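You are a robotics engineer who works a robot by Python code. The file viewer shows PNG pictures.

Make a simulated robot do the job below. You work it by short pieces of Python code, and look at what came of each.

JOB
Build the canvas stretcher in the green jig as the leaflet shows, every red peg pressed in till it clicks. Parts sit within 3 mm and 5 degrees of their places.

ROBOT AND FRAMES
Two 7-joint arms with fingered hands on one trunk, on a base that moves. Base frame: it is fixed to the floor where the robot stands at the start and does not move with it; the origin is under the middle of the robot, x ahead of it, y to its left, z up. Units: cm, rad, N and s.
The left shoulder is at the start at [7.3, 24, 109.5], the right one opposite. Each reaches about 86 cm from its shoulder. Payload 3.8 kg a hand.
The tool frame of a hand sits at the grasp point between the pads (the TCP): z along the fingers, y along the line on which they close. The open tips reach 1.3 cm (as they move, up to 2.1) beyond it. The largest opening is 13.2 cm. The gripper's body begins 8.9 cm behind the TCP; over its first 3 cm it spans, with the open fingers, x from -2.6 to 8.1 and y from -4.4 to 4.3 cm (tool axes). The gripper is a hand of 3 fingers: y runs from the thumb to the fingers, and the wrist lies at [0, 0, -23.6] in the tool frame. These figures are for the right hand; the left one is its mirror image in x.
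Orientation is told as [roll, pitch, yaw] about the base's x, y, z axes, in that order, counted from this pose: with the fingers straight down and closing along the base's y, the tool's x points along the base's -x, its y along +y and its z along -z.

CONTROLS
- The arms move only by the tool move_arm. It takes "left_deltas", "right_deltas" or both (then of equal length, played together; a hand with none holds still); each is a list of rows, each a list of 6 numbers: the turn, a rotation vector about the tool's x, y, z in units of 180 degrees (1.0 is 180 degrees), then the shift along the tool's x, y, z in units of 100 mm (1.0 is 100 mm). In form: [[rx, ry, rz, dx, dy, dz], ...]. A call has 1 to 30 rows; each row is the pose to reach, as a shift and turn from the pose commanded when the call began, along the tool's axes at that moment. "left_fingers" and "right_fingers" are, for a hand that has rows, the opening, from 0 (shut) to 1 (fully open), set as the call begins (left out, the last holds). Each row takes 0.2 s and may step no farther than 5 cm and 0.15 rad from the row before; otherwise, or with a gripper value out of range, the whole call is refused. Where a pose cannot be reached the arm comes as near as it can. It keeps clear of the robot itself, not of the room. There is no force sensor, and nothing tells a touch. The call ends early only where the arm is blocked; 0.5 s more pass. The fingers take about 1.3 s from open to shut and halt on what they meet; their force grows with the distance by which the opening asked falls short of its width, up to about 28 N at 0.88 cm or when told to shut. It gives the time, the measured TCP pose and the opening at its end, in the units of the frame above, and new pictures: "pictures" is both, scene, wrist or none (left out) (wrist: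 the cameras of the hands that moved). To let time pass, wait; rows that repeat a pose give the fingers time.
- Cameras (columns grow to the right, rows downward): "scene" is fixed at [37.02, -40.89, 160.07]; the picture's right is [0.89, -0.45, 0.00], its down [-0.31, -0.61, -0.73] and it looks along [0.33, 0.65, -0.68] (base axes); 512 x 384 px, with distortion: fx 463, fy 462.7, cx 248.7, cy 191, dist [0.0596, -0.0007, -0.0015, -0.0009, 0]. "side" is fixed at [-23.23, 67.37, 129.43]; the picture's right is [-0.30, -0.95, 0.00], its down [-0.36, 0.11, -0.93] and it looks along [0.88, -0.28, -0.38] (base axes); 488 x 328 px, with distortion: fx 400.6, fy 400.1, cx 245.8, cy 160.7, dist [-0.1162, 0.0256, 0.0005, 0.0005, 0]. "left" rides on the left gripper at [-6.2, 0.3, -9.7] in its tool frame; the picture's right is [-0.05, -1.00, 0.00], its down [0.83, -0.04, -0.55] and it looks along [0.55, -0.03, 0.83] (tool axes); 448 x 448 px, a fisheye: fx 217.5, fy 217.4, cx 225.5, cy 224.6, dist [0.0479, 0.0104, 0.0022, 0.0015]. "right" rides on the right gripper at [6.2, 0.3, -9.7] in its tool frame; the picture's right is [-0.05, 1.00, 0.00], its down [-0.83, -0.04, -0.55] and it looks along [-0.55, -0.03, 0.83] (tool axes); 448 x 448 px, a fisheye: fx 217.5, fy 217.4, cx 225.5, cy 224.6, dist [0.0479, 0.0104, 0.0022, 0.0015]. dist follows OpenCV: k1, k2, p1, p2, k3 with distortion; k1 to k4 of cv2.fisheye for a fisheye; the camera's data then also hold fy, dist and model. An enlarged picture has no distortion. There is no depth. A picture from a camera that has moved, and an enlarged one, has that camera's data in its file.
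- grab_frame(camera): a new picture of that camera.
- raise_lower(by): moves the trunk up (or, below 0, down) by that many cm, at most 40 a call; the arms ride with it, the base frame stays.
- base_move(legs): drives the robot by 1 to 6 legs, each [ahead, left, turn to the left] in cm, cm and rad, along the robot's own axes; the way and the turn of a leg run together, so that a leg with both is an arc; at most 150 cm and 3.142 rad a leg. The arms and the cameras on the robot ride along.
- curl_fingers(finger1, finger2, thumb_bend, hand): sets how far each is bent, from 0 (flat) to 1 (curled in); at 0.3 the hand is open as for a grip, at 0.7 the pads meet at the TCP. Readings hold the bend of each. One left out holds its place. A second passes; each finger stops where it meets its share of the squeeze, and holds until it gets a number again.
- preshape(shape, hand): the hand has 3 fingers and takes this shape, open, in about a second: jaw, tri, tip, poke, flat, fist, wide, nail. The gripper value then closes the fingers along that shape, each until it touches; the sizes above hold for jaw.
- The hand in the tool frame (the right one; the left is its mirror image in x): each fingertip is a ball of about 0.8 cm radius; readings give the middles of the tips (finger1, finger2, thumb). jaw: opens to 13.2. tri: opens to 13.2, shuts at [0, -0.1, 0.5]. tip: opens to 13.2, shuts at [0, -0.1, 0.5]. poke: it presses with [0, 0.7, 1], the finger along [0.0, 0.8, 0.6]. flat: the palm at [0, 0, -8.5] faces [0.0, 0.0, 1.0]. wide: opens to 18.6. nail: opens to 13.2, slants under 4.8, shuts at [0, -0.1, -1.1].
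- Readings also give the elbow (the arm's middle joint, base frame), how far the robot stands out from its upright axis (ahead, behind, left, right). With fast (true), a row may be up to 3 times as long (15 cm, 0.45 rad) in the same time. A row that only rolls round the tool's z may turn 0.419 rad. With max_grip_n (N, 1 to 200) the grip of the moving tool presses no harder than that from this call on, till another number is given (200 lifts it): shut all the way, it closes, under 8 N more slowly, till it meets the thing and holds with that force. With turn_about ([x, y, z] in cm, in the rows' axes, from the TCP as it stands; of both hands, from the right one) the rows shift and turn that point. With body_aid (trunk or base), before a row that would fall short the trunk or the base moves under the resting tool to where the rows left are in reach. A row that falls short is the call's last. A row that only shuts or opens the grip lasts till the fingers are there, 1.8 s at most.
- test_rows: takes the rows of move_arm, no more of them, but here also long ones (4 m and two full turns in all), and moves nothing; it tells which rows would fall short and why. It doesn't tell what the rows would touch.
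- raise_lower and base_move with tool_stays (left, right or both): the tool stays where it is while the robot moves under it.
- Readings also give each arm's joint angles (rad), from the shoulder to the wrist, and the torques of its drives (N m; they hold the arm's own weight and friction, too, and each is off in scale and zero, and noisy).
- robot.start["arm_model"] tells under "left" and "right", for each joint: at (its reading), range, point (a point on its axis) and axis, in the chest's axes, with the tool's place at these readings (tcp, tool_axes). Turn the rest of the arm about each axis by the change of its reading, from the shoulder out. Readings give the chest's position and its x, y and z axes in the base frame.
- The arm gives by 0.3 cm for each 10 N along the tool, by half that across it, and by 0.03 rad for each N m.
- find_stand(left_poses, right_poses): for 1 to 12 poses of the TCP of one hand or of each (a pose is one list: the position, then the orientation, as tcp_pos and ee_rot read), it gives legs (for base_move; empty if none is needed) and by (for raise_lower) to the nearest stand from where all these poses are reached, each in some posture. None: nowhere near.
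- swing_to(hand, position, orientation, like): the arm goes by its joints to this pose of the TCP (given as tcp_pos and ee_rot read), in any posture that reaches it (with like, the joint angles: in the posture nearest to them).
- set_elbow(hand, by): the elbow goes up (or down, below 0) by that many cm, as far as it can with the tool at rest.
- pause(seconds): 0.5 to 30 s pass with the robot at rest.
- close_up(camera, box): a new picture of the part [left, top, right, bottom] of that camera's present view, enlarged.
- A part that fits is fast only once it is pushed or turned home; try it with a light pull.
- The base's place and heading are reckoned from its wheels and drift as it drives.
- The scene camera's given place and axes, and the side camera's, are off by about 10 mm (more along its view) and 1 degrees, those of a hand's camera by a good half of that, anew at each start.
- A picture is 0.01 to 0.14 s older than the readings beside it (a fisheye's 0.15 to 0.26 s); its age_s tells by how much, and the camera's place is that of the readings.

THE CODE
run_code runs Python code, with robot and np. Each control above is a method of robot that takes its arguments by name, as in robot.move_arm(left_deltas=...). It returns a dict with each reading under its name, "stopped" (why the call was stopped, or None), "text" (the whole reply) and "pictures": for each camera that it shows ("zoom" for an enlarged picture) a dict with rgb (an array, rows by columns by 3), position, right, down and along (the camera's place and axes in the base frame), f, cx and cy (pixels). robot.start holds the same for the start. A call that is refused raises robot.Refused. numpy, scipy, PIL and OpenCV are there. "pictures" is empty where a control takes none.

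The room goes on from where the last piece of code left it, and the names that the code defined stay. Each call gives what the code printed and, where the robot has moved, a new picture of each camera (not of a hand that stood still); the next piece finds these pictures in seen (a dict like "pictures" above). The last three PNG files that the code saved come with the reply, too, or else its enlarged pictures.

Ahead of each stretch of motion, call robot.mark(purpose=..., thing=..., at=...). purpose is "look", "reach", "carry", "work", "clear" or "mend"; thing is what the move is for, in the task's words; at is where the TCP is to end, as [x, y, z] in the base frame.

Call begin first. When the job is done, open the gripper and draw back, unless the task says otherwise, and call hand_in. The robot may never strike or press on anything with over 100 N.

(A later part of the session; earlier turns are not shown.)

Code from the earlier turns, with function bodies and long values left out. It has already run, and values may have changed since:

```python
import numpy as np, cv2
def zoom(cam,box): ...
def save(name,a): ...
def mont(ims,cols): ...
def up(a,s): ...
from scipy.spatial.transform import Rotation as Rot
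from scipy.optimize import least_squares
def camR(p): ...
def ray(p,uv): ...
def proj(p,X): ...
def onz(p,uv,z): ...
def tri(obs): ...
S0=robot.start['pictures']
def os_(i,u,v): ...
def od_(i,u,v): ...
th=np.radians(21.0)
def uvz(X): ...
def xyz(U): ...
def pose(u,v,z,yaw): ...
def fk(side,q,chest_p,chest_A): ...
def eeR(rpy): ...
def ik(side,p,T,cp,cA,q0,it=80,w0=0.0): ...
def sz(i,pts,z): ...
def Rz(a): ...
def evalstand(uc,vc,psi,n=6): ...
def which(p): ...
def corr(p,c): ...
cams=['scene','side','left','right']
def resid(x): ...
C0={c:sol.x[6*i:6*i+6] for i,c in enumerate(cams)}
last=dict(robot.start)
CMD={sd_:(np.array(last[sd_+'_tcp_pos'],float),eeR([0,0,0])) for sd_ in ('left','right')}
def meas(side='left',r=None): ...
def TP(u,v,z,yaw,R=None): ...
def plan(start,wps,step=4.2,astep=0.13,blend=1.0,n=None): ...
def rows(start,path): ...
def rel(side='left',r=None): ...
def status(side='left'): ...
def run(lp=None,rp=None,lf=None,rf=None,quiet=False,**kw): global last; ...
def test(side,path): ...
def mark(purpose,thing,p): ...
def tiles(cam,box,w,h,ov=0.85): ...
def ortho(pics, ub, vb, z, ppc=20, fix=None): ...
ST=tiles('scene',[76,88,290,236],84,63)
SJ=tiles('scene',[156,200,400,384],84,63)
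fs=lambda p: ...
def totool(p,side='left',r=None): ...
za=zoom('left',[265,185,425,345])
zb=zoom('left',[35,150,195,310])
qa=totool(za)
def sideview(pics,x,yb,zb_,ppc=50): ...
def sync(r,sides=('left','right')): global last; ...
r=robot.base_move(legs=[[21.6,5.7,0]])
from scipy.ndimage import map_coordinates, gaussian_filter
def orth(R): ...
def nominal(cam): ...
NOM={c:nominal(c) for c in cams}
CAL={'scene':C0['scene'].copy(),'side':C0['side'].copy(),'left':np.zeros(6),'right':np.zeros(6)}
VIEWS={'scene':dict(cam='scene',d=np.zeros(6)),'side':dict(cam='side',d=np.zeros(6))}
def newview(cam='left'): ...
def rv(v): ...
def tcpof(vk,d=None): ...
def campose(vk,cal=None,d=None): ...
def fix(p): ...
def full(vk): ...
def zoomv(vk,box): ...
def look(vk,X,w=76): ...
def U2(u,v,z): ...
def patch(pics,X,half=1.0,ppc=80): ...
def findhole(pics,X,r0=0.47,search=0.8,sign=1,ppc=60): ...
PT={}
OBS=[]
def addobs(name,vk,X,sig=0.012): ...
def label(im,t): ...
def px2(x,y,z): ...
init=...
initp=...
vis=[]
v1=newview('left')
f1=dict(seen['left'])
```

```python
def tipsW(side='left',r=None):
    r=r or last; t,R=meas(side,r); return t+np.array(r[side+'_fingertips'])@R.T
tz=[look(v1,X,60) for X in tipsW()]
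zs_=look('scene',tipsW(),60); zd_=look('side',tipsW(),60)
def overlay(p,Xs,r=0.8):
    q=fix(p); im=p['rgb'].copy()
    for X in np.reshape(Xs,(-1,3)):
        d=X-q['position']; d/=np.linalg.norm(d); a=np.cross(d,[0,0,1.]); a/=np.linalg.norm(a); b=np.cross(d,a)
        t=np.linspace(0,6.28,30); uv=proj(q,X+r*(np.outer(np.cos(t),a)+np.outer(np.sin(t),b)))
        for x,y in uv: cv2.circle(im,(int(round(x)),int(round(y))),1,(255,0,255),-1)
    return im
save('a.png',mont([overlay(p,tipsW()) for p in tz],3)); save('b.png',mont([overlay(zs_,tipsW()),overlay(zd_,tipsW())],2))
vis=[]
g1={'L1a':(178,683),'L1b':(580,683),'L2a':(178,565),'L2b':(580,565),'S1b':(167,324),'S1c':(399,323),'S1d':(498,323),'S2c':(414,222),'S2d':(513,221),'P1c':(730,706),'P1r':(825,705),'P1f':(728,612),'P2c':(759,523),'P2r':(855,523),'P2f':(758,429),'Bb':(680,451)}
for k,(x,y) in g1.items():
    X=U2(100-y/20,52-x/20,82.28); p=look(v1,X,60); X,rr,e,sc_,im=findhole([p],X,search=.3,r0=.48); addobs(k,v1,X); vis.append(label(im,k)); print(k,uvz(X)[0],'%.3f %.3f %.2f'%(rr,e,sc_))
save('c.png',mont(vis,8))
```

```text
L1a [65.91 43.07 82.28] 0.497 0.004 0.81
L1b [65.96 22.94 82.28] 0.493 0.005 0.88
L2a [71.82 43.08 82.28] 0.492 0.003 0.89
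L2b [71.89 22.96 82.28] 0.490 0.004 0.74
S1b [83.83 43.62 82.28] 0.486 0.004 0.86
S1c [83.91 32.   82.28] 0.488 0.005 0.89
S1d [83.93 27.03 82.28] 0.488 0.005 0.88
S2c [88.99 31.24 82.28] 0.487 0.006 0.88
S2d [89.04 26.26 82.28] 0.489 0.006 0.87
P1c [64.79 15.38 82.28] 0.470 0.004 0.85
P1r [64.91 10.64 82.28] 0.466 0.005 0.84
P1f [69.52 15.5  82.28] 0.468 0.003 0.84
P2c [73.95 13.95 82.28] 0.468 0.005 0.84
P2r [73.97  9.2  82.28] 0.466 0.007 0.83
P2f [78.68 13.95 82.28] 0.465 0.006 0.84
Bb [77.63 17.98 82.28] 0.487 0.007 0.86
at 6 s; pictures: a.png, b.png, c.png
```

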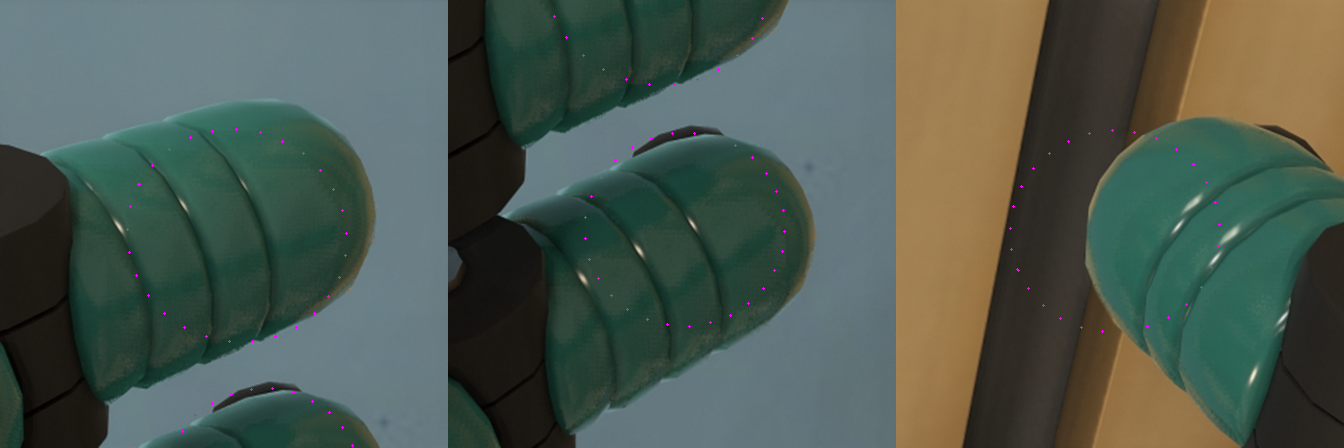

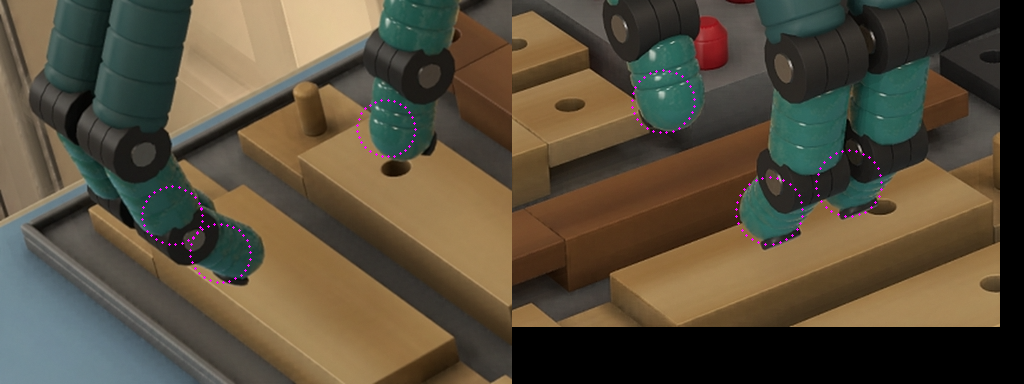

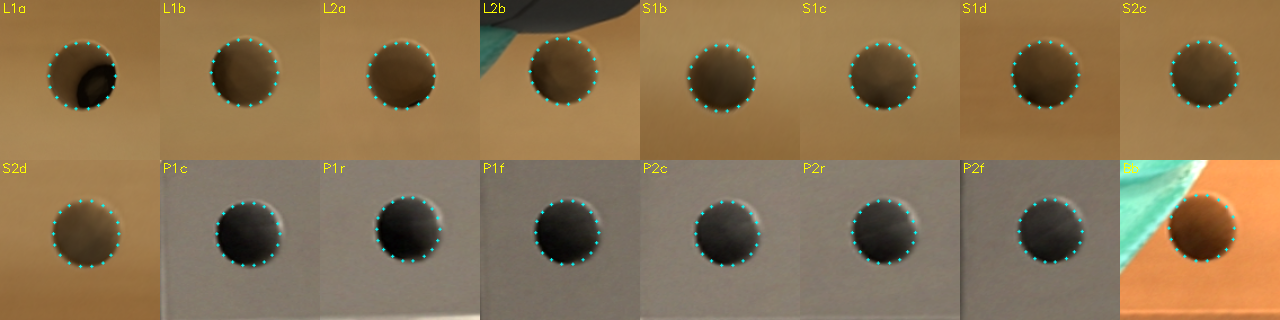

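```python
TIPOBS=[]
def addtip(p,i,pts,side='left'):
    q=fix(p); d=ray(q,pts)@camR(q); TIPOBS.append(dict(v=p['view'],d=d,tip=np.array(last[side+'_fingertips'][i],float)))
addtip(tz[0],0,[(270,100),(310,110),(345,140),(368,180),(375,215),(367,255),(345,290),(320,310)])
addtip(tz[1],1,[(262,136),(302,140),(337,165),(360,200),(367,235),(359,275),(332,305)])
addtip(tz[2],2,[(299,118),(264,125),(229,148),(204,180),(191,225),(194,265),(209,297)])
ZG={'bar':list(init),'pl':list(initp)}
DIST=[('L1a','L1b',19.0),('L2a','L2b',19.0),('Ba','Bb',28.4),('S1a','S1d',20.4),('S2a','S2d',20.4)]
EXTRA=[]
from scipy.sparse import lil_matrix
def BA(verbose=True,sd_=0.05):
    ns=sorted({o['n'] for o in OBS}); vs=[v for v in VIEWS if 'tcp' in VIEWS[v] and any(o['v']==v for o in OBS+TIPOBS)]
    ni={n:i for i,n in enumerate(ns)}; nv=len(vs); off=24+6*nv; nt=len(TIPOBS)
    byv={}
    for o in OBS: byv.setdefault(o['v'],[]).append(o)
    byv={v:(np.array([ni[o['n']] for o in L]),np.array([o['d'] for o in L]),np.array([o['s'] for o in L]),L) for v,L in byv.items()}
    def un(x): return {c:x[6*i:6*i+6] for i,c in enumerate(cams)},{v:x[24+6*i:30+6*i] for i,v in enumerate(vs)},x[off:off+3*len(ns)].reshape(-1,3),x[off+3*len(ns):-1].reshape(-1,3),x[-1]
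    def f(x,rep=False):
        C,Dv,X,Tp,rad=un(x); r=[]
        for v,(idx,d,sg,L) in byv.items():
            o,R=campose(v,C[VIEWS[v]['cam']],Dv.get(v)); w=(X[idx]-o)@R; e=np.cross(w,d); r.append((e/sg[:,None]).ravel())
            if rep:
                n=np.linalg.norm(e,axis=1); print(v,len(L),'rms %.3f max %.3f %s'%(np.sqrt((n**2).mean()),n.max(),L[n.argmax()]['n']),'' if v not in Dv else ('dpose',np.degrees(Dv[v][:3]),Dv[v][3:]))
        for o_,dt in zip(TIPOBS,Tp):
            v=o_['v']; o,R=campose(v,C[VIEWS[v]['cam']],Dv.get(v))
            t,T=tcpof(o_.get('hv',v),Dv.get(o_.get('hv',v))); w=(t+T@(o_['tip']+dt)-o)@R
            r.append((np.linalg.norm(np.cross(w,o_['d']),axis=1)-rad)/0.03); r.append(dt/0.05)
        r.append([(rad-0.8)/0.05])
        for c in cams:
            g=1 if c in('scene','side') else .55; r.append(C[c][:3]/(0.015*g)); r.append(C[c][3:]/(1.0*g))
        for v in vs: r.append(Dv[v][:3]/0.002); r.append(Dv[v][3:]/0.04)
        for g in ZG.values():
            z=np.array([X[ni[k],2] for k in g if k in ni])
            if len(z): r.append((z-z.mean())/0.01)
        for a,b,dd in DIST:
            if a in ni and b in ni: r.append([(np.linalg.norm(X[ni[a]]-X[ni[b]])-dd)/sd_])
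        for fn in EXTRA: r.append(fn(X,ni))
        r.append(((X-X0)/5).ravel())
        return np.concatenate(r)
    X0=np.array([PT[n] for n in ns])
    x0=np.r_[np.concatenate([CAL[c] for c in cams]),np.concatenate([VIEWS[v]['d'] for v in vs]),X0.ravel(),np.zeros(3*nt),0.8]
    sol=least_squares(f,x0,loss='soft_l1',f_scale=2,x_scale='jac',max_nfev=25)
    C,Dv,X,Tp,rad=un(sol.x)
    for c in cams: CAL[c]=C[c].copy()
    for v in vs: VIEWS[v]['d']=Dv[v].copy()
    for n in ns: PT[n]=X[ni[n]].copy()
    if verbose:
        f(sol.x,True); cov=np.linalg.inv(sol.jac.T@sol.jac); sg=np.sqrt(np.diag(cov))
        for i,c in enumerate(cams): print(c,np.degrees(C[c][:3]),C[c][3:],'+-',np.degrees(sg[6*i:6*i+3]),sg[6*i+3:6*i+6])
        print('tip radius %.3f'%rad,'z',{g:round(np.mean([PT[k][2] for k in L if k in PT]),3) for g,L in ZG.items()},'dist',[round(float(np.linalg.norm(PT[a]-PT[b])),2) for a,b,_ in DIST if a in PT and b in PT])
BA()
for k in PT: print(k,uvz(PT[k])[0])
save('a.png',mont([overlay(p,tipsW()) for p in tz],3)); save('b.png',mont([overlay(zs_,tipsW()),overlay(zd_,tipsW())],2))
```

```text
scene 26 rms 0.003 max 0.007 P1f 
l6.00 16 rms 0.001 max 0.003 P1f ('dpose', array([ 0.01, -0.01, -0.02]), array([-0., -0.,  0.]))
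scene [-0.71  0.21  0.52] [ 0.48  0.45 -0.44] +- [0.12 0.09 0.32] [0.54 0.18 0.39]
side [0. 0. 0.] [-0. -0. -0.] +- [0.86 0.86 0.86] [1. 1. 1.]
left [ 0.02 -0.17  0.22] [0.51 0.34 0.66] +- [0.16 0.16 0.32] [0.07 0.06 0.12]
right [-0. -0.  0.] [ 0. -0.  0.] +- [0.47 0.47 0.47] [0.55 0.55 0.55]
tip radius 0.792 z {'bar': np.float64(82.641), 'pl': np.float64(81.649)} dist [19.01, 19.0, 28.4, 20.4, 20.4]
L1a [65.42 42.4  82.64]
L1b [65.38 23.39 82.64]
L2a [71.02 42.38 82.64]
L2b [70.98 23.38 82.64]
Ba [76.42 47.07 82.64]
Bb [76.37 18.67 82.64]
S1a [82.43 47.56 82.64]
S1b [82.41 42.85 82.64]
S1c [82.39 31.85 82.64]
S1d [82.38 27.16 82.64]
S2a [87.13 46.82 82.64]
S2b [87.16 42.12 82.64]
S2c [87.19 31.11 82.64]
S2d [87.21 26.42 82.64]
P1c [64.34 15.04 81.65]
P1r [64.45 10.35 81.65]
P1f [69.05 15.14 81.65]
P2c [73.45 13.58 81.65]
P2r [73.45  8.88 81.65]
P2f [78.16 13.56 81.65]
P3c [81.91 14.96 81.65]
P3r [82.34 10.29 81.65]
P3f [86.59 15.38 81.65]
P4c [90.66 13.54 81.65]
P4r [90.65  8.85 81.65]
P4f [95.36 13.53 81.65]
at 6 s; pictures: a.png, b.png
```

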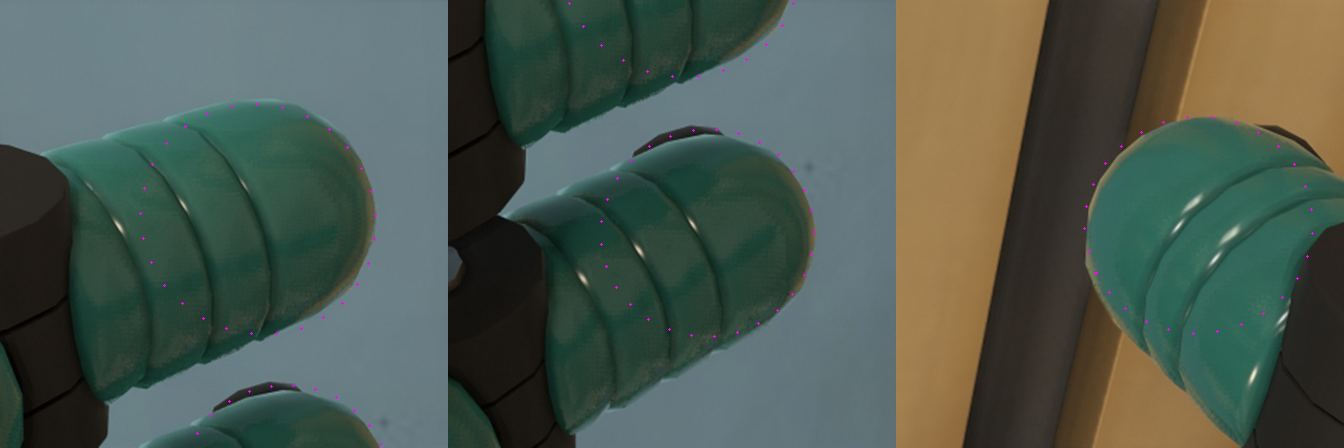

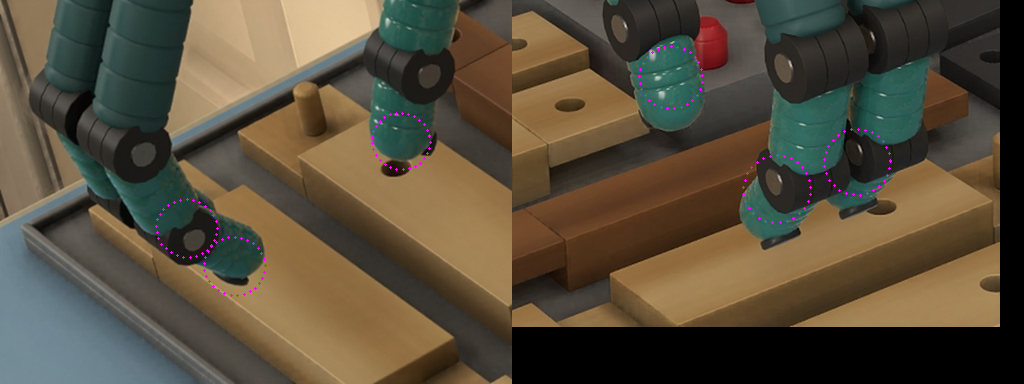

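```python
def addtip2(p,i,pts,hv):
    q=fix(p); d=ray(q,pts)@camR(q); TIPOBS.append(dict(v=p['view'],hv=hv,d=d,tip=np.array(last['left_fingertips'][i],float)))
addtip2(zs_,2,[(372,125),(371,137),(376,150),(386,158),(398,161),(410,158),(420,150)],v1)
addtip2(zs_,1,[(263,250),(262,262),(255,272),(258,237)],v1)
BA()
A1=look(v1,U2(64,7,81.3),40); A2=look('scene',U2(64,7,81.3),50); A3=look(v1,U2(65.4,18.7,82.3),50); A4=look('scene',U2(65.4,18.7,82.3),40)
save('a.png',mont([up(A1['rgb'],1),A2['rgb'],A3['rgb'],A4['rgb']],2))
print(A1['f'],A2['f'],A3['f'],A4['f'])
```

```text
scene 26 rms 0.005 max 0.012 L1a 
l6.00 16 rms 0.002 max 0.004 P1f ('dpose', array([ 0.  ,  0.01, -0.02]), array([-0., -0.,  0.]))
scene [-0.68  0.18  0.56] [ 0.49  0.3  -0.74] +- [0.12 0.09 0.31] [0.52 0.17 0.35]
side [-0. -0. -0.] [-0. -0.  0.] +- [0.86 0.86 0.86] [1. 1. 1.]
left [-0.01 -0.2   0.2 ] [0.62 0.37 0.86] +- [0.16 0.16 0.3 ] [0.05 0.05 0.06]
right [0. 0. 0.] [ 0. -0.  0.] +- [0.47 0.47 0.47] [0.55 0.55 0.55]
tip radius 0.783 z {'bar': np.float64(82.424), 'pl': np.float64(81.432)} dist [19.02, 19.01, 28.4, 20.4, 20.41]
1671.3 4754.9 1671.3 5927.4
at 6 s; pictures: a.png
```

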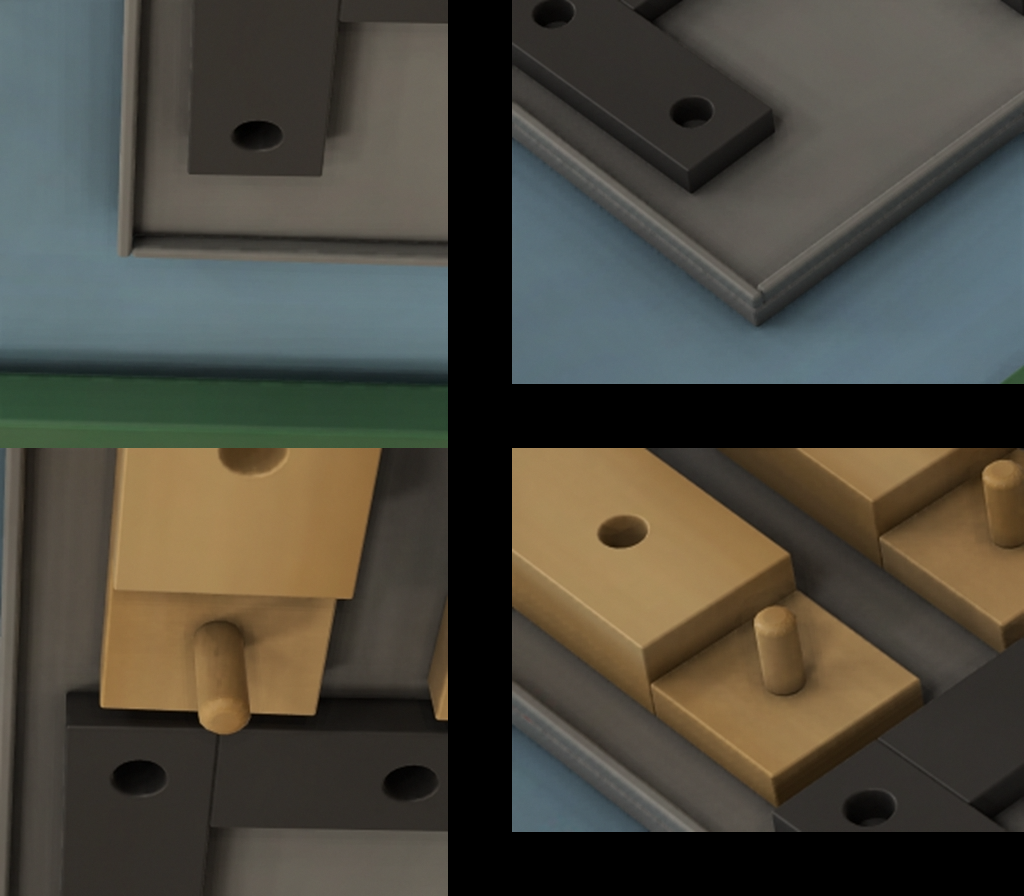

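```python
def T2(*obs):
    X,r=tri([(fix(p),uv) for p,uv in obs]); return uvz(X)[0],r
def vert(p,uv,U):
    q=fix(p); d=uvz(ray(q,uv))[0]; o=uvz(q['position'])[0]; t=((np.array(U[:2])-o[:2])@d[:2])/(d[:2]@d[:2]); return (o+t*d)
print('rim corner',T2((A1,(123,255)),(A2,(757-512,300))))
pc=T2((A1,(188,173)),(A2,(691-512,174)));print('plate corner',pc,'bottom',vert(A2,(692-512,192),pc[0]))
print('table',vert(A2,(757-512,326),T2((A1,(123,255)),(A2,(757-512,300)))[0]))
c=T2((A3,(114,590-448)),(A4,(644-512,650-448)));print('bar top',c,'bottom',vert(A4,(652-512,710-448),c[0]))
c=T2((A3,(100,708-448)),(A4,(773-512,777-448)));print('lap',c,'bottom',vert(A4,(777-512,806-448),c[0]))
print('dowel top',T2((A3,(224,719-448)),(A4,(774-512,614-448))))
def orthofit(pics,ub,vb,z,ppc):
    im=ortho(pics,ub,vb,z,ppc,fix); return im
print(uvz(PT['L1a']),uvz(PT['L1b']),uvz(PT['L2a']),uvz(PT['L2b']))
JL=[look(v1,U2(u,v,82),50) for u,v in ((54,-6),(72,-6),(54,-30),(72,-30))]
save('a.png',mont([p['rgb'] for p in JL],2))
JS=[look('scene',U2(u,v,82),64) for u,v in ((54,-5),(72,-5),(54,-31),(72,-31))]
save('b.png',mont([p['rgb'] for p in JS],2))
```

```text
rim corner (array([61.93,  5.24, 80.96]), array([0.02, 0.02]))
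plate corner (array([63.17,  8.81, 81.36]), array([0.01, 0.01])) bottom [63.15  8.83 80.78]
table [61.85  5.29 80.09]
bar top (array([63.57, 20.38, 82.38]), array([0., 0.])) bottom [63.51 20.42 80.83]
lap (array([63.55, 16.75, 81.51]), array([0., 0.])) bottom [63.53 16.76 80.75]
dowel top (array([65.35, 18.59, 83.23]), array([0.01, 0.01]))
[[65.38 42.29 82.42]] [[65.34 23.27 82.42]] [[70.98 42.28 82.42]] [[70.94 23.27 82.42]]
at 6 s; pictures: a.png, b.png
```

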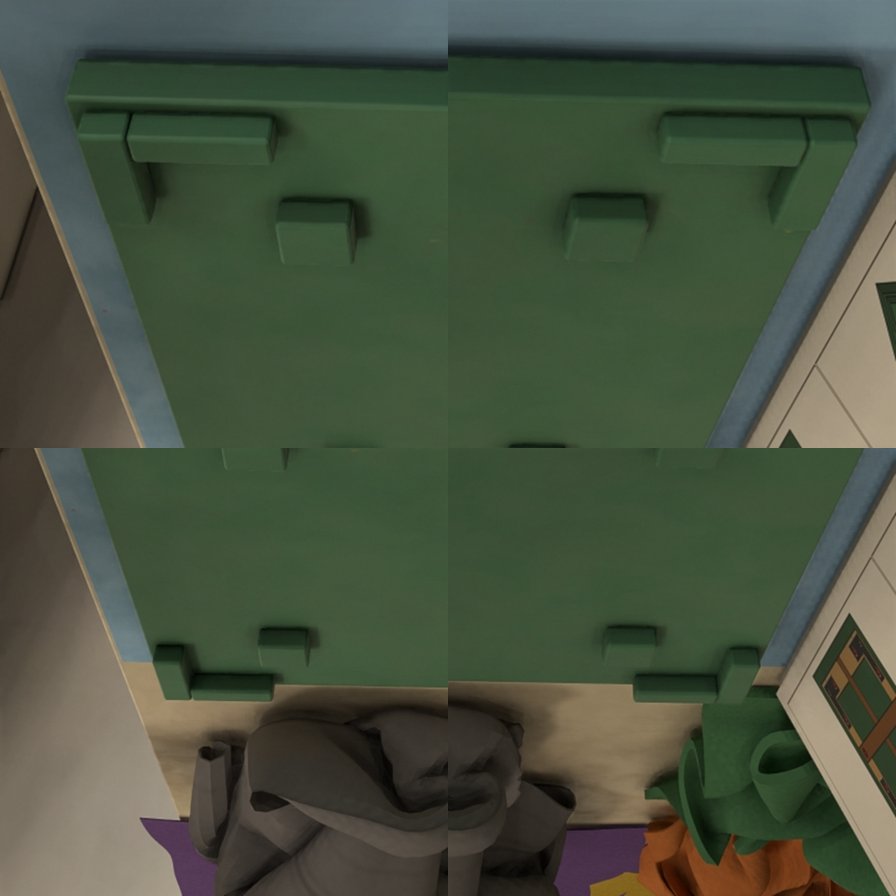

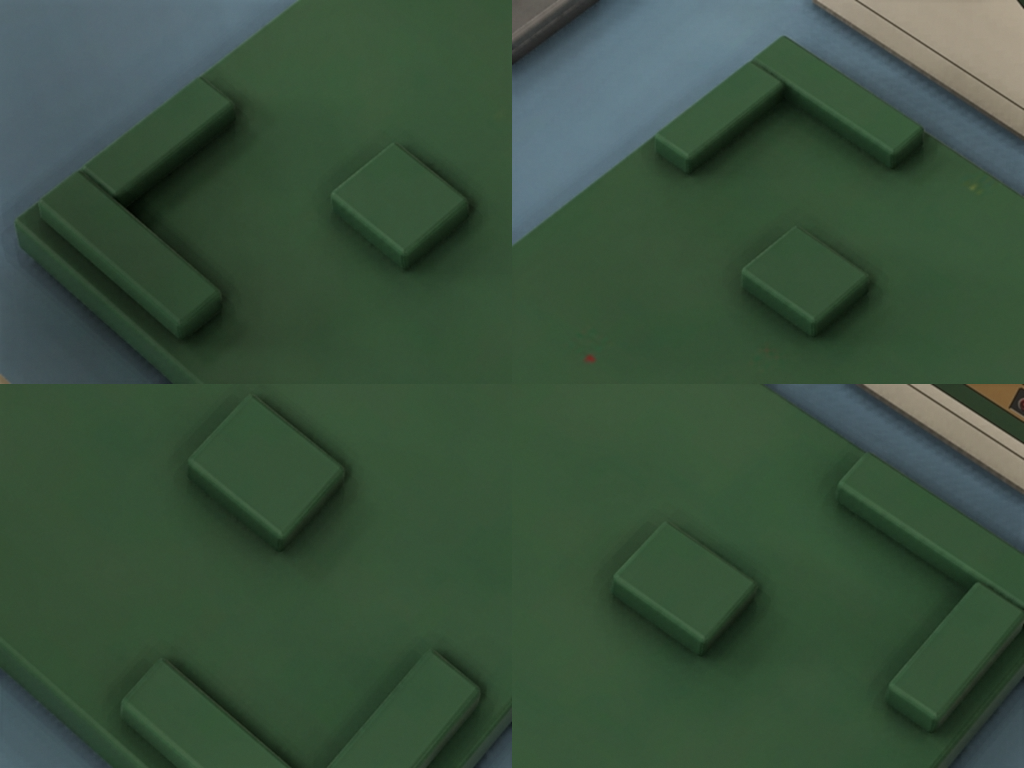

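```python
mark('reach','first long bar',TP(65.4,36.0,82.4,90))
r=robot.set_elbow(hand='left',by=-17); last={**last,**r}; status()
g=TP(65.4,36.0,84.6,90)
run(plan(CMD['left'],[g],step=3),lf=0.33)
v2=newview(); print(last['left_fingertips'])
```

```text
t8.3 left uvz [63.02 32.96 91.48] rpy [ 0.11  0.23 90.04] cmd-meas [ 0.01 -0.   -0.01] open 4.78 elbow [ 38.  49. 114.] q [ 2.3   2.48 -1.86  2.32 -1.45  1.6   0.66] chest [24.81, 5.84, 110.01] stopped None
t9.7 left uvz [65.38 36.21 84.75] rpy [-0.06  0.06 90.1 ] cmd-meas [ 0.02 -0.21 -0.15] open 4.5 elbow [ 40.  49. 117.] q [ 2.11  2.4  -2.02  2.19 -1.55  1.29  0.55] chest [24.81, 5.85, 110.01] stopped None
[[-1.24, 3.0, 0.52], [1.19, 2.97, 0.56], [0.06, -3.12, 0.41]]
at 10 s; pictures: scene, left, side
```

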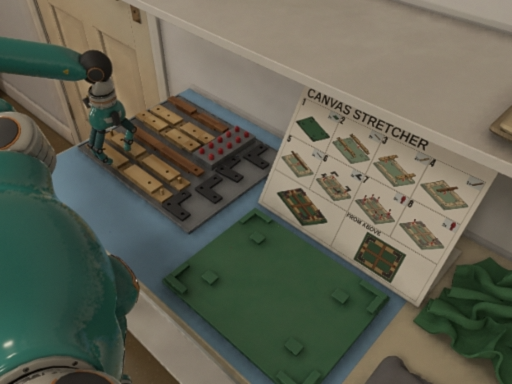

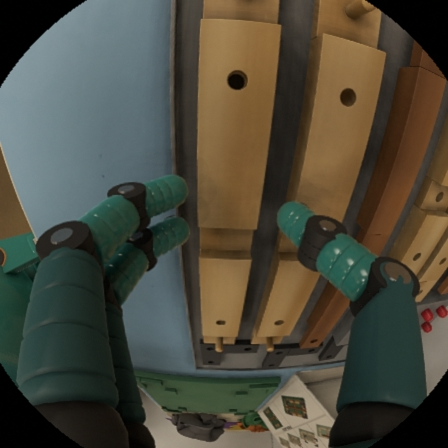

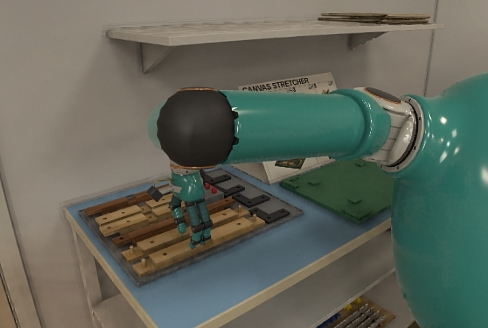

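```python
def holes(vk,ks,add=True,search=.4,w=60,minsc=.6,r0=.465,show='c.png',P_=None):
    vis=[];out={}
    for k in ks:
        X0=(P_ or PT)[k]; p=look(vk,X0,w); X,rr,e,sc_,im=findhole([p],X0,search=search,r0=r0)
        ok=sc_>minsc and e<0.015 and abs(rr-r0)<.05
        if ok:
            out[k]=X
            if add:
                addobs(k,vk,X)
                if k not in PT: PT[k]=X
        vis.append(label(im,k+('' if ok else ' BAD'))); print(k,uvz(X)[0],'d',(uvz(X)-uvz(X0))[0,:2],'r%.3f e%.3f s%.2f'%(rr,e,sc_),'' if ok else 'BAD')
    if show: save(show,mont(vis,min(8,len(vis))))
    return out
holes(v2,['L1a','L1b','L2a','L2b','P1c','P1r','P1f','P2r','S1b'])
tz=[look(v2,X,60) for X in tipsW()]; zs_=look('scene',tipsW(),50)
BA()
save('a.png',mont([overlay(p,tipsW()) for p in tz]+[overlay(zs_,tipsW())],2))
```

```text
L1a [65.21 42.53 82.42] d [-0.17  0.24] r0.481 e0.003 s0.78 
L1b [65.21 23.   82.42] d [-0.13 -0.27] r0.475 e0.006 s0.88 
L2a [70.96 42.52 82.42] d [-0.02  0.24] r0.479 e0.002 s0.92 
L2b [70.97 22.99 82.42] d [ 0.03 -0.28] r0.478 e0.006 s0.89 
P1c [64.18 14.48 81.43] d [-0.13 -0.45] r0.476 e0.005 s0.61 
P1r [64.3   9.64 81.43] d [-0.12 -0.59] r0.467 e0.009 s0.37 BAD
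P1f [69.   14.57 81.43] d [-0.01 -0.46] r0.473 e0.008 s0.70 
P2r [73.52  8.18 81.43] d [ 0.11 -0.59] r0.438 e0.007 s0.26 BAD
S1b [82.83 43.22 82.42] d [0.47 0.46] r0.428 e0.000 s0.00 BAD
scene 26 rms 0.006 max 0.014 L1a 
l6.00 16 rms 0.004 max 0.008 L1a ('dpose', array([-0.03, -0.03,  0.05]), array([-0.1 ,  0.06,  0.12]))
l9.70 6 rms 0.006 max 0.011 L1a ('dpose', array([ 0.04,  0.06, -0.04]), array([ 0.1 , -0.06, -0.12]))
scene [-0.65  0.16  0.85] [ 0.85  0.37 -0.73] +- [0.11 0.09 0.3 ] [0.53 0.17 0.35]
side [ 0. -0.  0.] [-0.  0.  0.] +- [0.86 0.86 0.86] [1. 1. 1.]
left [-0.03 -0.36 -0.08] [0.66 0.4  0.86] +- [0.14 0.14 0.3 ] [0.04 0.05 0.06]
right [0. 0. 0.] [0. 0. 0.] +- [0.47 0.47 0.47] [0.55 0.55 0.55]
tip radius 0.784 z {'bar': np.float64(82.531), 'pl': np.float64(81.52)} dist [19.01, 19.01, 28.39, 20.4, 20.41]
at 10 s; pictures: c.png, a.png
```

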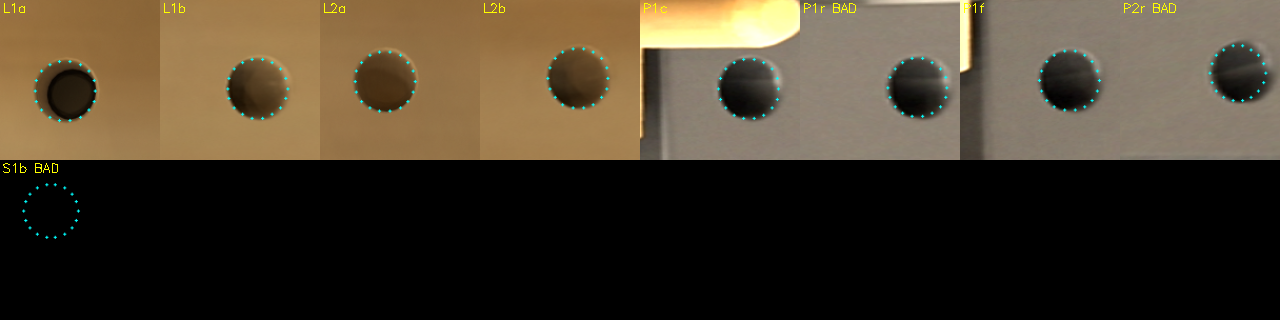

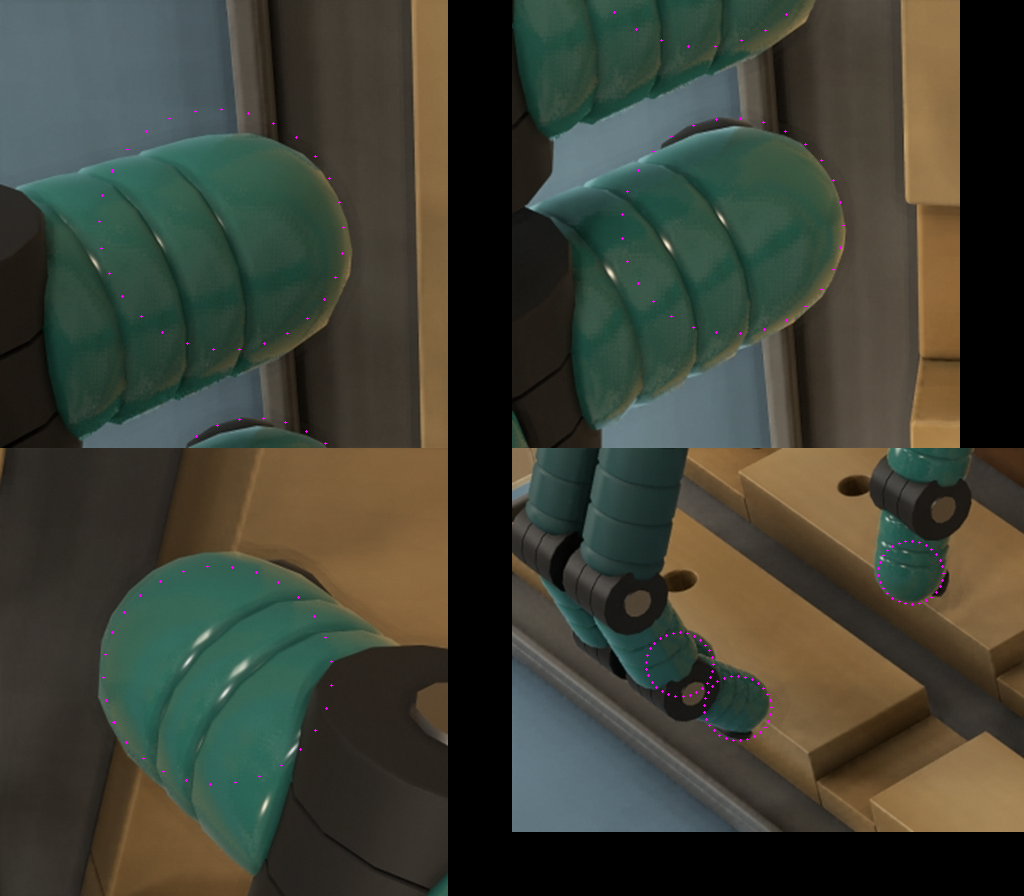

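```python
r=robot.grab_frame(camera='left'); print(r['text']); p=r['pictures']['left']; print(p['position'],tz[0]['position'],seen['left']['position'],p['right'],p['along'])
t,R=meas(); print(t+R@NOM['left'][0], CMD['left'][0]+CMD['left'][1]@NOM['left'][0])
print(robot.test_rows(left_deltas=[[0,0,0,0,0,0]])['text'])
```

```text
taken
[45.34 62.9  94.36] [45.34 62.9  94.36] [45.34 62.9  94.36] [0.91 0.41 0.  ] [ 0.23 -0.51 -0.83]
[45.54 62.91 94.44] [45.65 62.73 94.3 ]
every row is in reach
left fingertips at the last pose, as now bent (base frame): [[44.8, 57.1, 84.2], [45.6, 54.8, 84.2], [50.9, 58.1, 84.3]]
at 10 s; pictures: scene, side
```

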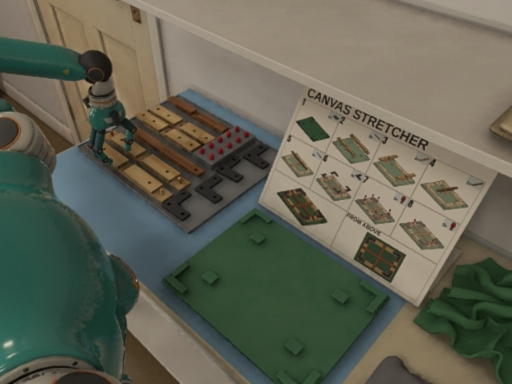

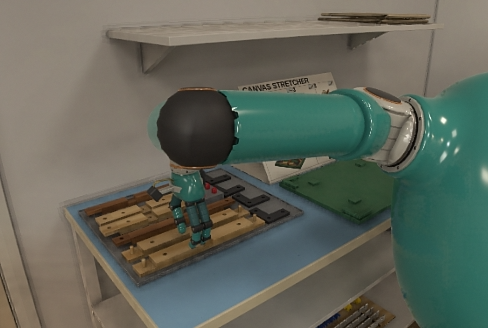

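```python
import inspect
def nomtips(r=None):
    r=r or last; t=np.array(r['left_fingertips'],float); o=r['left_opening']
    yf=(t[0,1]+t[1,1]-2*t[2,1]-0.2+2*(o+1.6))/8
    return np.array([[-1.2,yf,.5],[1.2,yf,.5],[0,-yf-.1,.4]])
addtip(tz[0],0,[(240,134),(280,141),(318,168),(342,205),(352,255),(345,292),(327,325)])
addtip(tz[1],1,[(752-512,127),(790-512,140),(822-512,168),(841-512,205),(845-512,240),(838-512,272),(822-512,298)])
addtip(tz[2],2,[(232,552-448),(190,555-448),(150,572-448),(118,604-448),(101,650-448),(100,695-448),(112,728-448)])
addtip2(zs_,2,[(876-512,560-448),(876-512,575-448),(883-512,592-448),(895-512,601-448),(910-512,604-448),(925-512,599-448),(936-512,588-448)],v2)
addtip2(zs_,1,[(762-512,683-448),(768-512,697-448),(768-512,710-448),(762-512,724-448)],v2)
nt2=nomtips(); nt1=nomtips({'left_fingertips':[[-1.17,3.15,.42],[1.16,3.18,.48],[-.09,-3.31,.39]],'left_opening':4.78})
for o,t in zip(TIPOBS,[nt1[0],nt1[1],nt1[2],nt1[2],nt1[1],nt2[0],nt2[1],nt2[2],nt2[2],nt2[1]]): o['tip']=t
SP,SR=0.09,0.003
def BA(verbose=True,sd_=0.05):
    ns=sorted({o['n'] for o in OBS}); vs=[v for v in VIEWS if 'tcp' in VIEWS[v] and any(o['v']==v for o in OBS+TIPOBS)]
    ni={n:i for i,n in enumerate(ns)}; nv=len(vs); off=24+6*nv; nt=len(TIPOBS)
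    byv={}
    for o in OBS: byv.setdefault(o['v'],[]).append(o)
    byv={v:(np.array([ni[o['n']] for o in L]),np.array([o['d'] for o in L]),np.array([o['s'] for o in L]),L) for v,L in byv.items()}
    def un(x): return {c:x[6*i:6*i+6] for i,c in enumerate(cams)},{v:x[24+6*i:30+6*i] for i,v in enumerate(vs)},x[off:off+3*len(ns)].reshape(-1,3),x[off+3*len(ns):-1].reshape(-1,3),x[-1]
    def f(x,rep=False):
        C,Dv,X,Tp,rad=un(x); r=[]; CP={}
        def cp(v):
            if v not in CP: CP[v]=campose(v,C[VIEWS[v]['cam']],Dv.get(v))
            return CP[v]
        for v,(idx,d,sg,L) in byv.items():
            o,R=cp(v); w=(X[idx]-o)@R; e=np.cross(w,d); r.append((e/sg[:,None]).ravel())
            if rep:
                n=np.linalg.norm(e,axis=1); print(v,len(L),'rms %.3f max %.3f %s'%(np.sqrt((n**2).mean()),n.max(),L[n.argmax()]['n']),'' if v not in Dv else ('drot',np.degrees(Dv[v][:3]),'true-read',uvz(Dv[v][3:])[0],'true-cmd',uvz(tcpof(v,Dv[v])[0]-VIEWS[v]['cmd'][0])[0],np.degrees(Rz(-th)@Rot.from_matrix(tcpof(v,Dv[v])[1]@VIEWS[v]['cmd'][1].T).as_rotvec())))
        for o_,dt in zip(TIPOBS,Tp):
            v=o_['v']; o,R=cp(v)
            t,T=tcpof(o_.get('hv',v),Dv.get(o_.get('hv',v))); w=(t+T@(o_['tip']+dt)-o)@R
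            r.append((np.linalg.norm(np.cross(w,o_['d']),axis=1)-rad)/0.03); r.append(dt/0.04)
        r.append([(rad-0.8)/0.05])
        for c in cams:
            g=1 if c in('scene','side') else .55; r.append(C[c][:3]/(0.015*g)); r.append(C[c][3:]/(1.0*g))
        for v in vs: r.append(Dv[v][:3]/SR); r.append(Dv[v][3:]/SP)
        for g in ZG.values():
            z=np.array([X[ni[k],2] for k in g if k in ni])
            if len(z): r.append((z-z.mean())/0.01)
        for a,b,dd in DIST:
            if a in ni and b in ni: r.append([(np.linalg.norm(X[ni[a]]-X[ni[b]])-dd)/sd_])
        for fn in EXTRA: r.append(fn(X,ni))
        r.append(((X-X0)/5).ravel())
        return np.concatenate(r)
    X0=np.array([PT[n] for n in ns])
    x0=np.r_[np.concatenate([CAL[c] for c in cams]),np.concatenate([VIEWS[v]['d'] for v in vs]),X0.ravel(),np.zeros(3*nt),0.8]
    sol=least_squares(f,x0,loss='soft_l1',f_scale=2,x_scale='jac',max_nfev=15)
    C,Dv,X,Tp,rad=un(sol.x)
    for c in cams: CAL[c]=C[c].copy()
    for v in vs: VIEWS[v]['d']=Dv[v].copy()
    for n in ns: PT[n]=X[ni[n]].copy()
    if verbose:
        f(sol.x,True); cov=np.linalg.inv(sol.jac.T@sol.jac); sg=np.sqrt(np.diag(cov))
        for i,c in enumerate(cams):
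            if c!='side': print(c,np.degrees(C[c][:3]),C[c][3:],'+-',np.degrees(sg[6*i:6*i+3]),sg[6*i+3:6*i+6])
        print('tip radius %.3f'%rad,'z',{g:round(float(np.mean([PT[k][2] for k in L if k in PT])),3) for g,L in ZG.items()},'dist',[round(float(np.linalg.norm(PT[a]-PT[b])),2) for a,b,_ in DIST if a in PT and b in PT])
BA()
for k in ('L1a','L1b','L2a','L2b'): print(k,uvz(PT[k])[0])
t,T=tcpof(v2); print(uvz(t),uvz(t+nomtips()@T.T))
```

```text
scene 26 rms 0.009 max 0.026 L1a 
l6.00 16 rms 0.004 max 0.008 L1a ('drot', array([-0.04,  0.01,  0.05]), 'true-read', array([-0.08,  0.1 ,  0.13]), 'true-cmd', array([-0.08,  0.1 ,  0.13]), array([-0.03,  0.02,  0.05]))
l9.70 6 rms 0.007 max 0.013 L1a ('drot', array([ 0.03,  0.12, -0.04]), 'true-read', array([ 0.08, -0.1 , -0.12]), 'true-cmd', array([0.06, 0.11, 0.03]), array([0.01, 0.05, 0.06]))
scene [-0.67  0.11  0.42] [ 0.1   0.32 -0.73] +- [0.11 0.09 0.26] [0.46 0.17 0.33]
left [ 0.03 -0.36  0.32] [0.71 0.34 0.94] +- [0.16 0.16 0.25] [0.03 0.04 0.05]
right [-0. -0.  0.] [-0.  0.  0.] +- [0.47 0.47 0.47] [0.55 0.55 0.55]
tip radius 0.814 z {'bar': 82.433, 'pl': 81.422} dist [19.03, 19.03, 28.4, 20.41, 20.41]
L1a [65.34 42.36 82.43]
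L1b [65.28 23.33 82.43]
L2a [70.96 42.34 82.43]
L2b [70.88 23.31 82.43]
[[65.46 36.11 84.63]] [[62.43 37.3  84.14]
 [62.43 34.9  84.14]
 [68.59 36.11 84.23]]
at 10 s; pictures: none, as the robot has not moved
```

```python
OFF=np.array([0.03,0.10,0.05])   # true - commanded, table frame
def TC(u,v,z,yaw): return TP(u-OFF[0],v-OFF[1],z-OFF[2],yaw)
def hold(n=1): return [CMD['left']]*n
mark('reach','first long bar',TP(64.7,36.1,82.45,90))
run(plan(CMD['left'],[TC(65.1,36.1,83.5,90),TC(65.03,36.1,82.9,90),TC(64.68,36.1,82.45,90)],step=.7,blend=.5),lf=0.30)
run(hold(1),lf=0)
print(last['left_fingertips'],last['left_bend'])
zs_=look('scene',CMD['left'][0],60); v3=newview(); zz=look(v3,tipsW(),160); save('a.png',mont([zs_['rgb'],zz['rgb']],2))
```

```text
t11.2 left uvz [64.67 35.94 82.5 ] rpy [-0.06  0.   90.1 ] cmd-meas [-0.02  0.06 -0.1 ] open 3.94 elbow [ 40.  48. 118.] q [ 2.03  2.38 -2.05  2.21 -1.57  1.18  0.57] chest [24.81, 5.84, 110.0] stopped None
t12.4 left uvz [64.62 36.01 82.54] rpy [-0.06  0.   90.1 ] cmd-meas [ 0.03 -0.01 -0.14] open 3.1 elbow [ 40.  49. 117.] q [ 2.03  2.38 -2.05  2.21 -1.58  1.18  0.57] chest [24.82, 5.85, 110.0] stopped None
[[-1.2, 2.29, 0.61], [1.24, 2.2, 0.49], [0.0, -2.39, 0.46]] [0.61, 0.62, 0.6]
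at 12 s; pictures: scene, left, side, a.png
```

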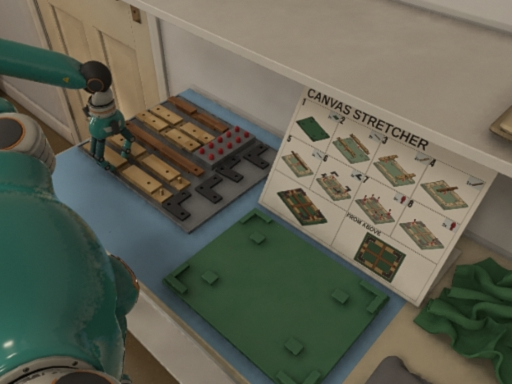

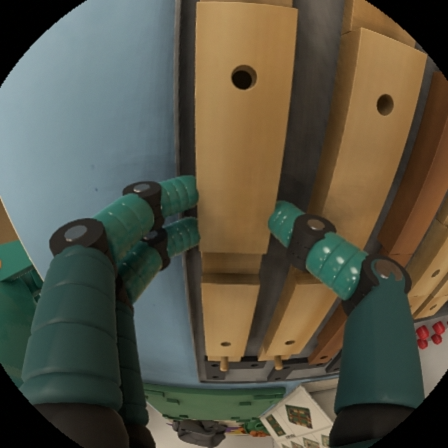

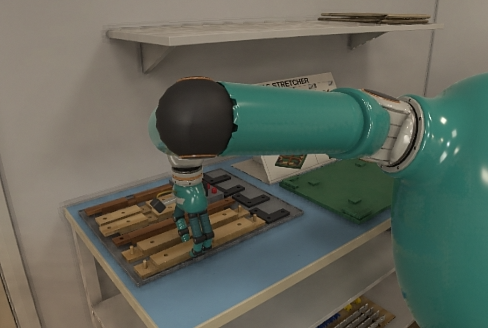

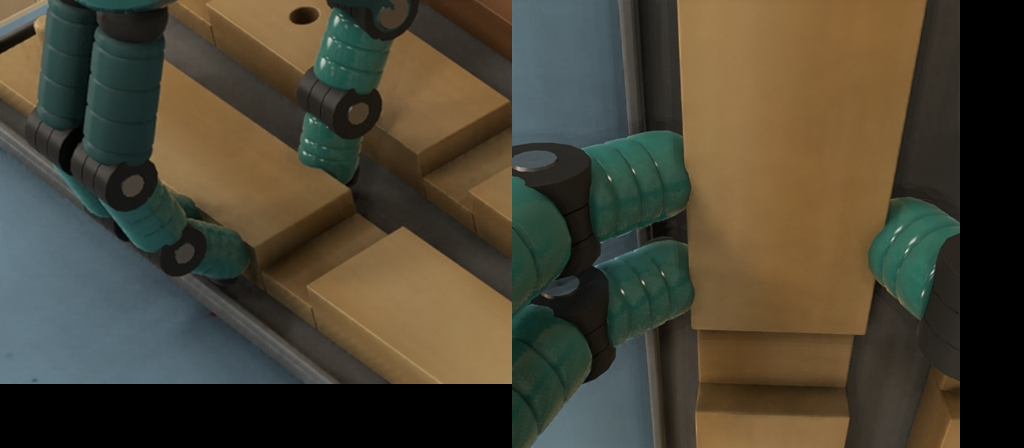

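```python
print('nl block',T2((JL[0],(279,265)),(JS[0],(404,250))),T2((JL[0],(355,264)),(JS[0],(467,201))))
print('fl block',T2((JL[1],(566-448,261)),(JS[1],(812-512,319))),T2((JL[1],(636-448,262)),(JS[1],(868-512,277))))
print('fences',T2((JL[0],(273,164)),(JS[0],(234,103))),T2((JL[1],(660-448,163)),(JS[1],(687-512,159))))
print('right',T2((JL[2],(274,702-448)),(JS[2],(479,688-384))),T2((JL[3],(634-448,701-448)),(JS[3],(932-512,715-384))))
c=T2((JL[0],(279,265)),(JS[0],(404,250)))[0]; print('floor',vert(JS[0],(405,270),c))
zJ=82.2
def corners(pics,z,ppc=50,ctr=(63.2,-18.5)):
    ims=[]
    for su in (1,-1):
        for sv in (1,-1):
            u0,v0=ctr[0]+su*10,ctr[1]+sv*13.5
            ims.append(ortho(pics,(u0-4.5,u0+4.5),(v0-5,v0+5),z,ppc,fix)[:int(9*ppc),:int(10*ppc)])
    return mont(ims,2)
a=corners(SJ,zJ); b=corners(JL,zJ)
g=lambda x:np.clip((x.astype(float)-20)*2.6,0,255).astype(np.uint8)
save('a.png',g(a)); save('b.png',g(b))
```

```text
nl block (array([54.88, -8.95, 82.35]), array([0.06, 0.06])) (array([57.16, -8.98, 82.22]), array([0.05, 0.05]))
fl block (array([69.24, -8.97, 82.32]), array([0.03, 0.03])) (array([71.45, -9.06, 82.26]), array([0.04, 0.04]))
fences (array([55.17, -2.42, 82.26]), array([0.01, 0.01])) (array([71.22, -2.46, 82.28]), array([0.03, 0.03]))
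right (array([ 55.11, -35.96,  82.21]), array([0.07, 0.07])) (array([ 71.16, -35.91,  82.21]), array([0.01, 0.01]))
floor [54.91 -8.97 81.55]
at 12 s; pictures: a.png, b.png
```

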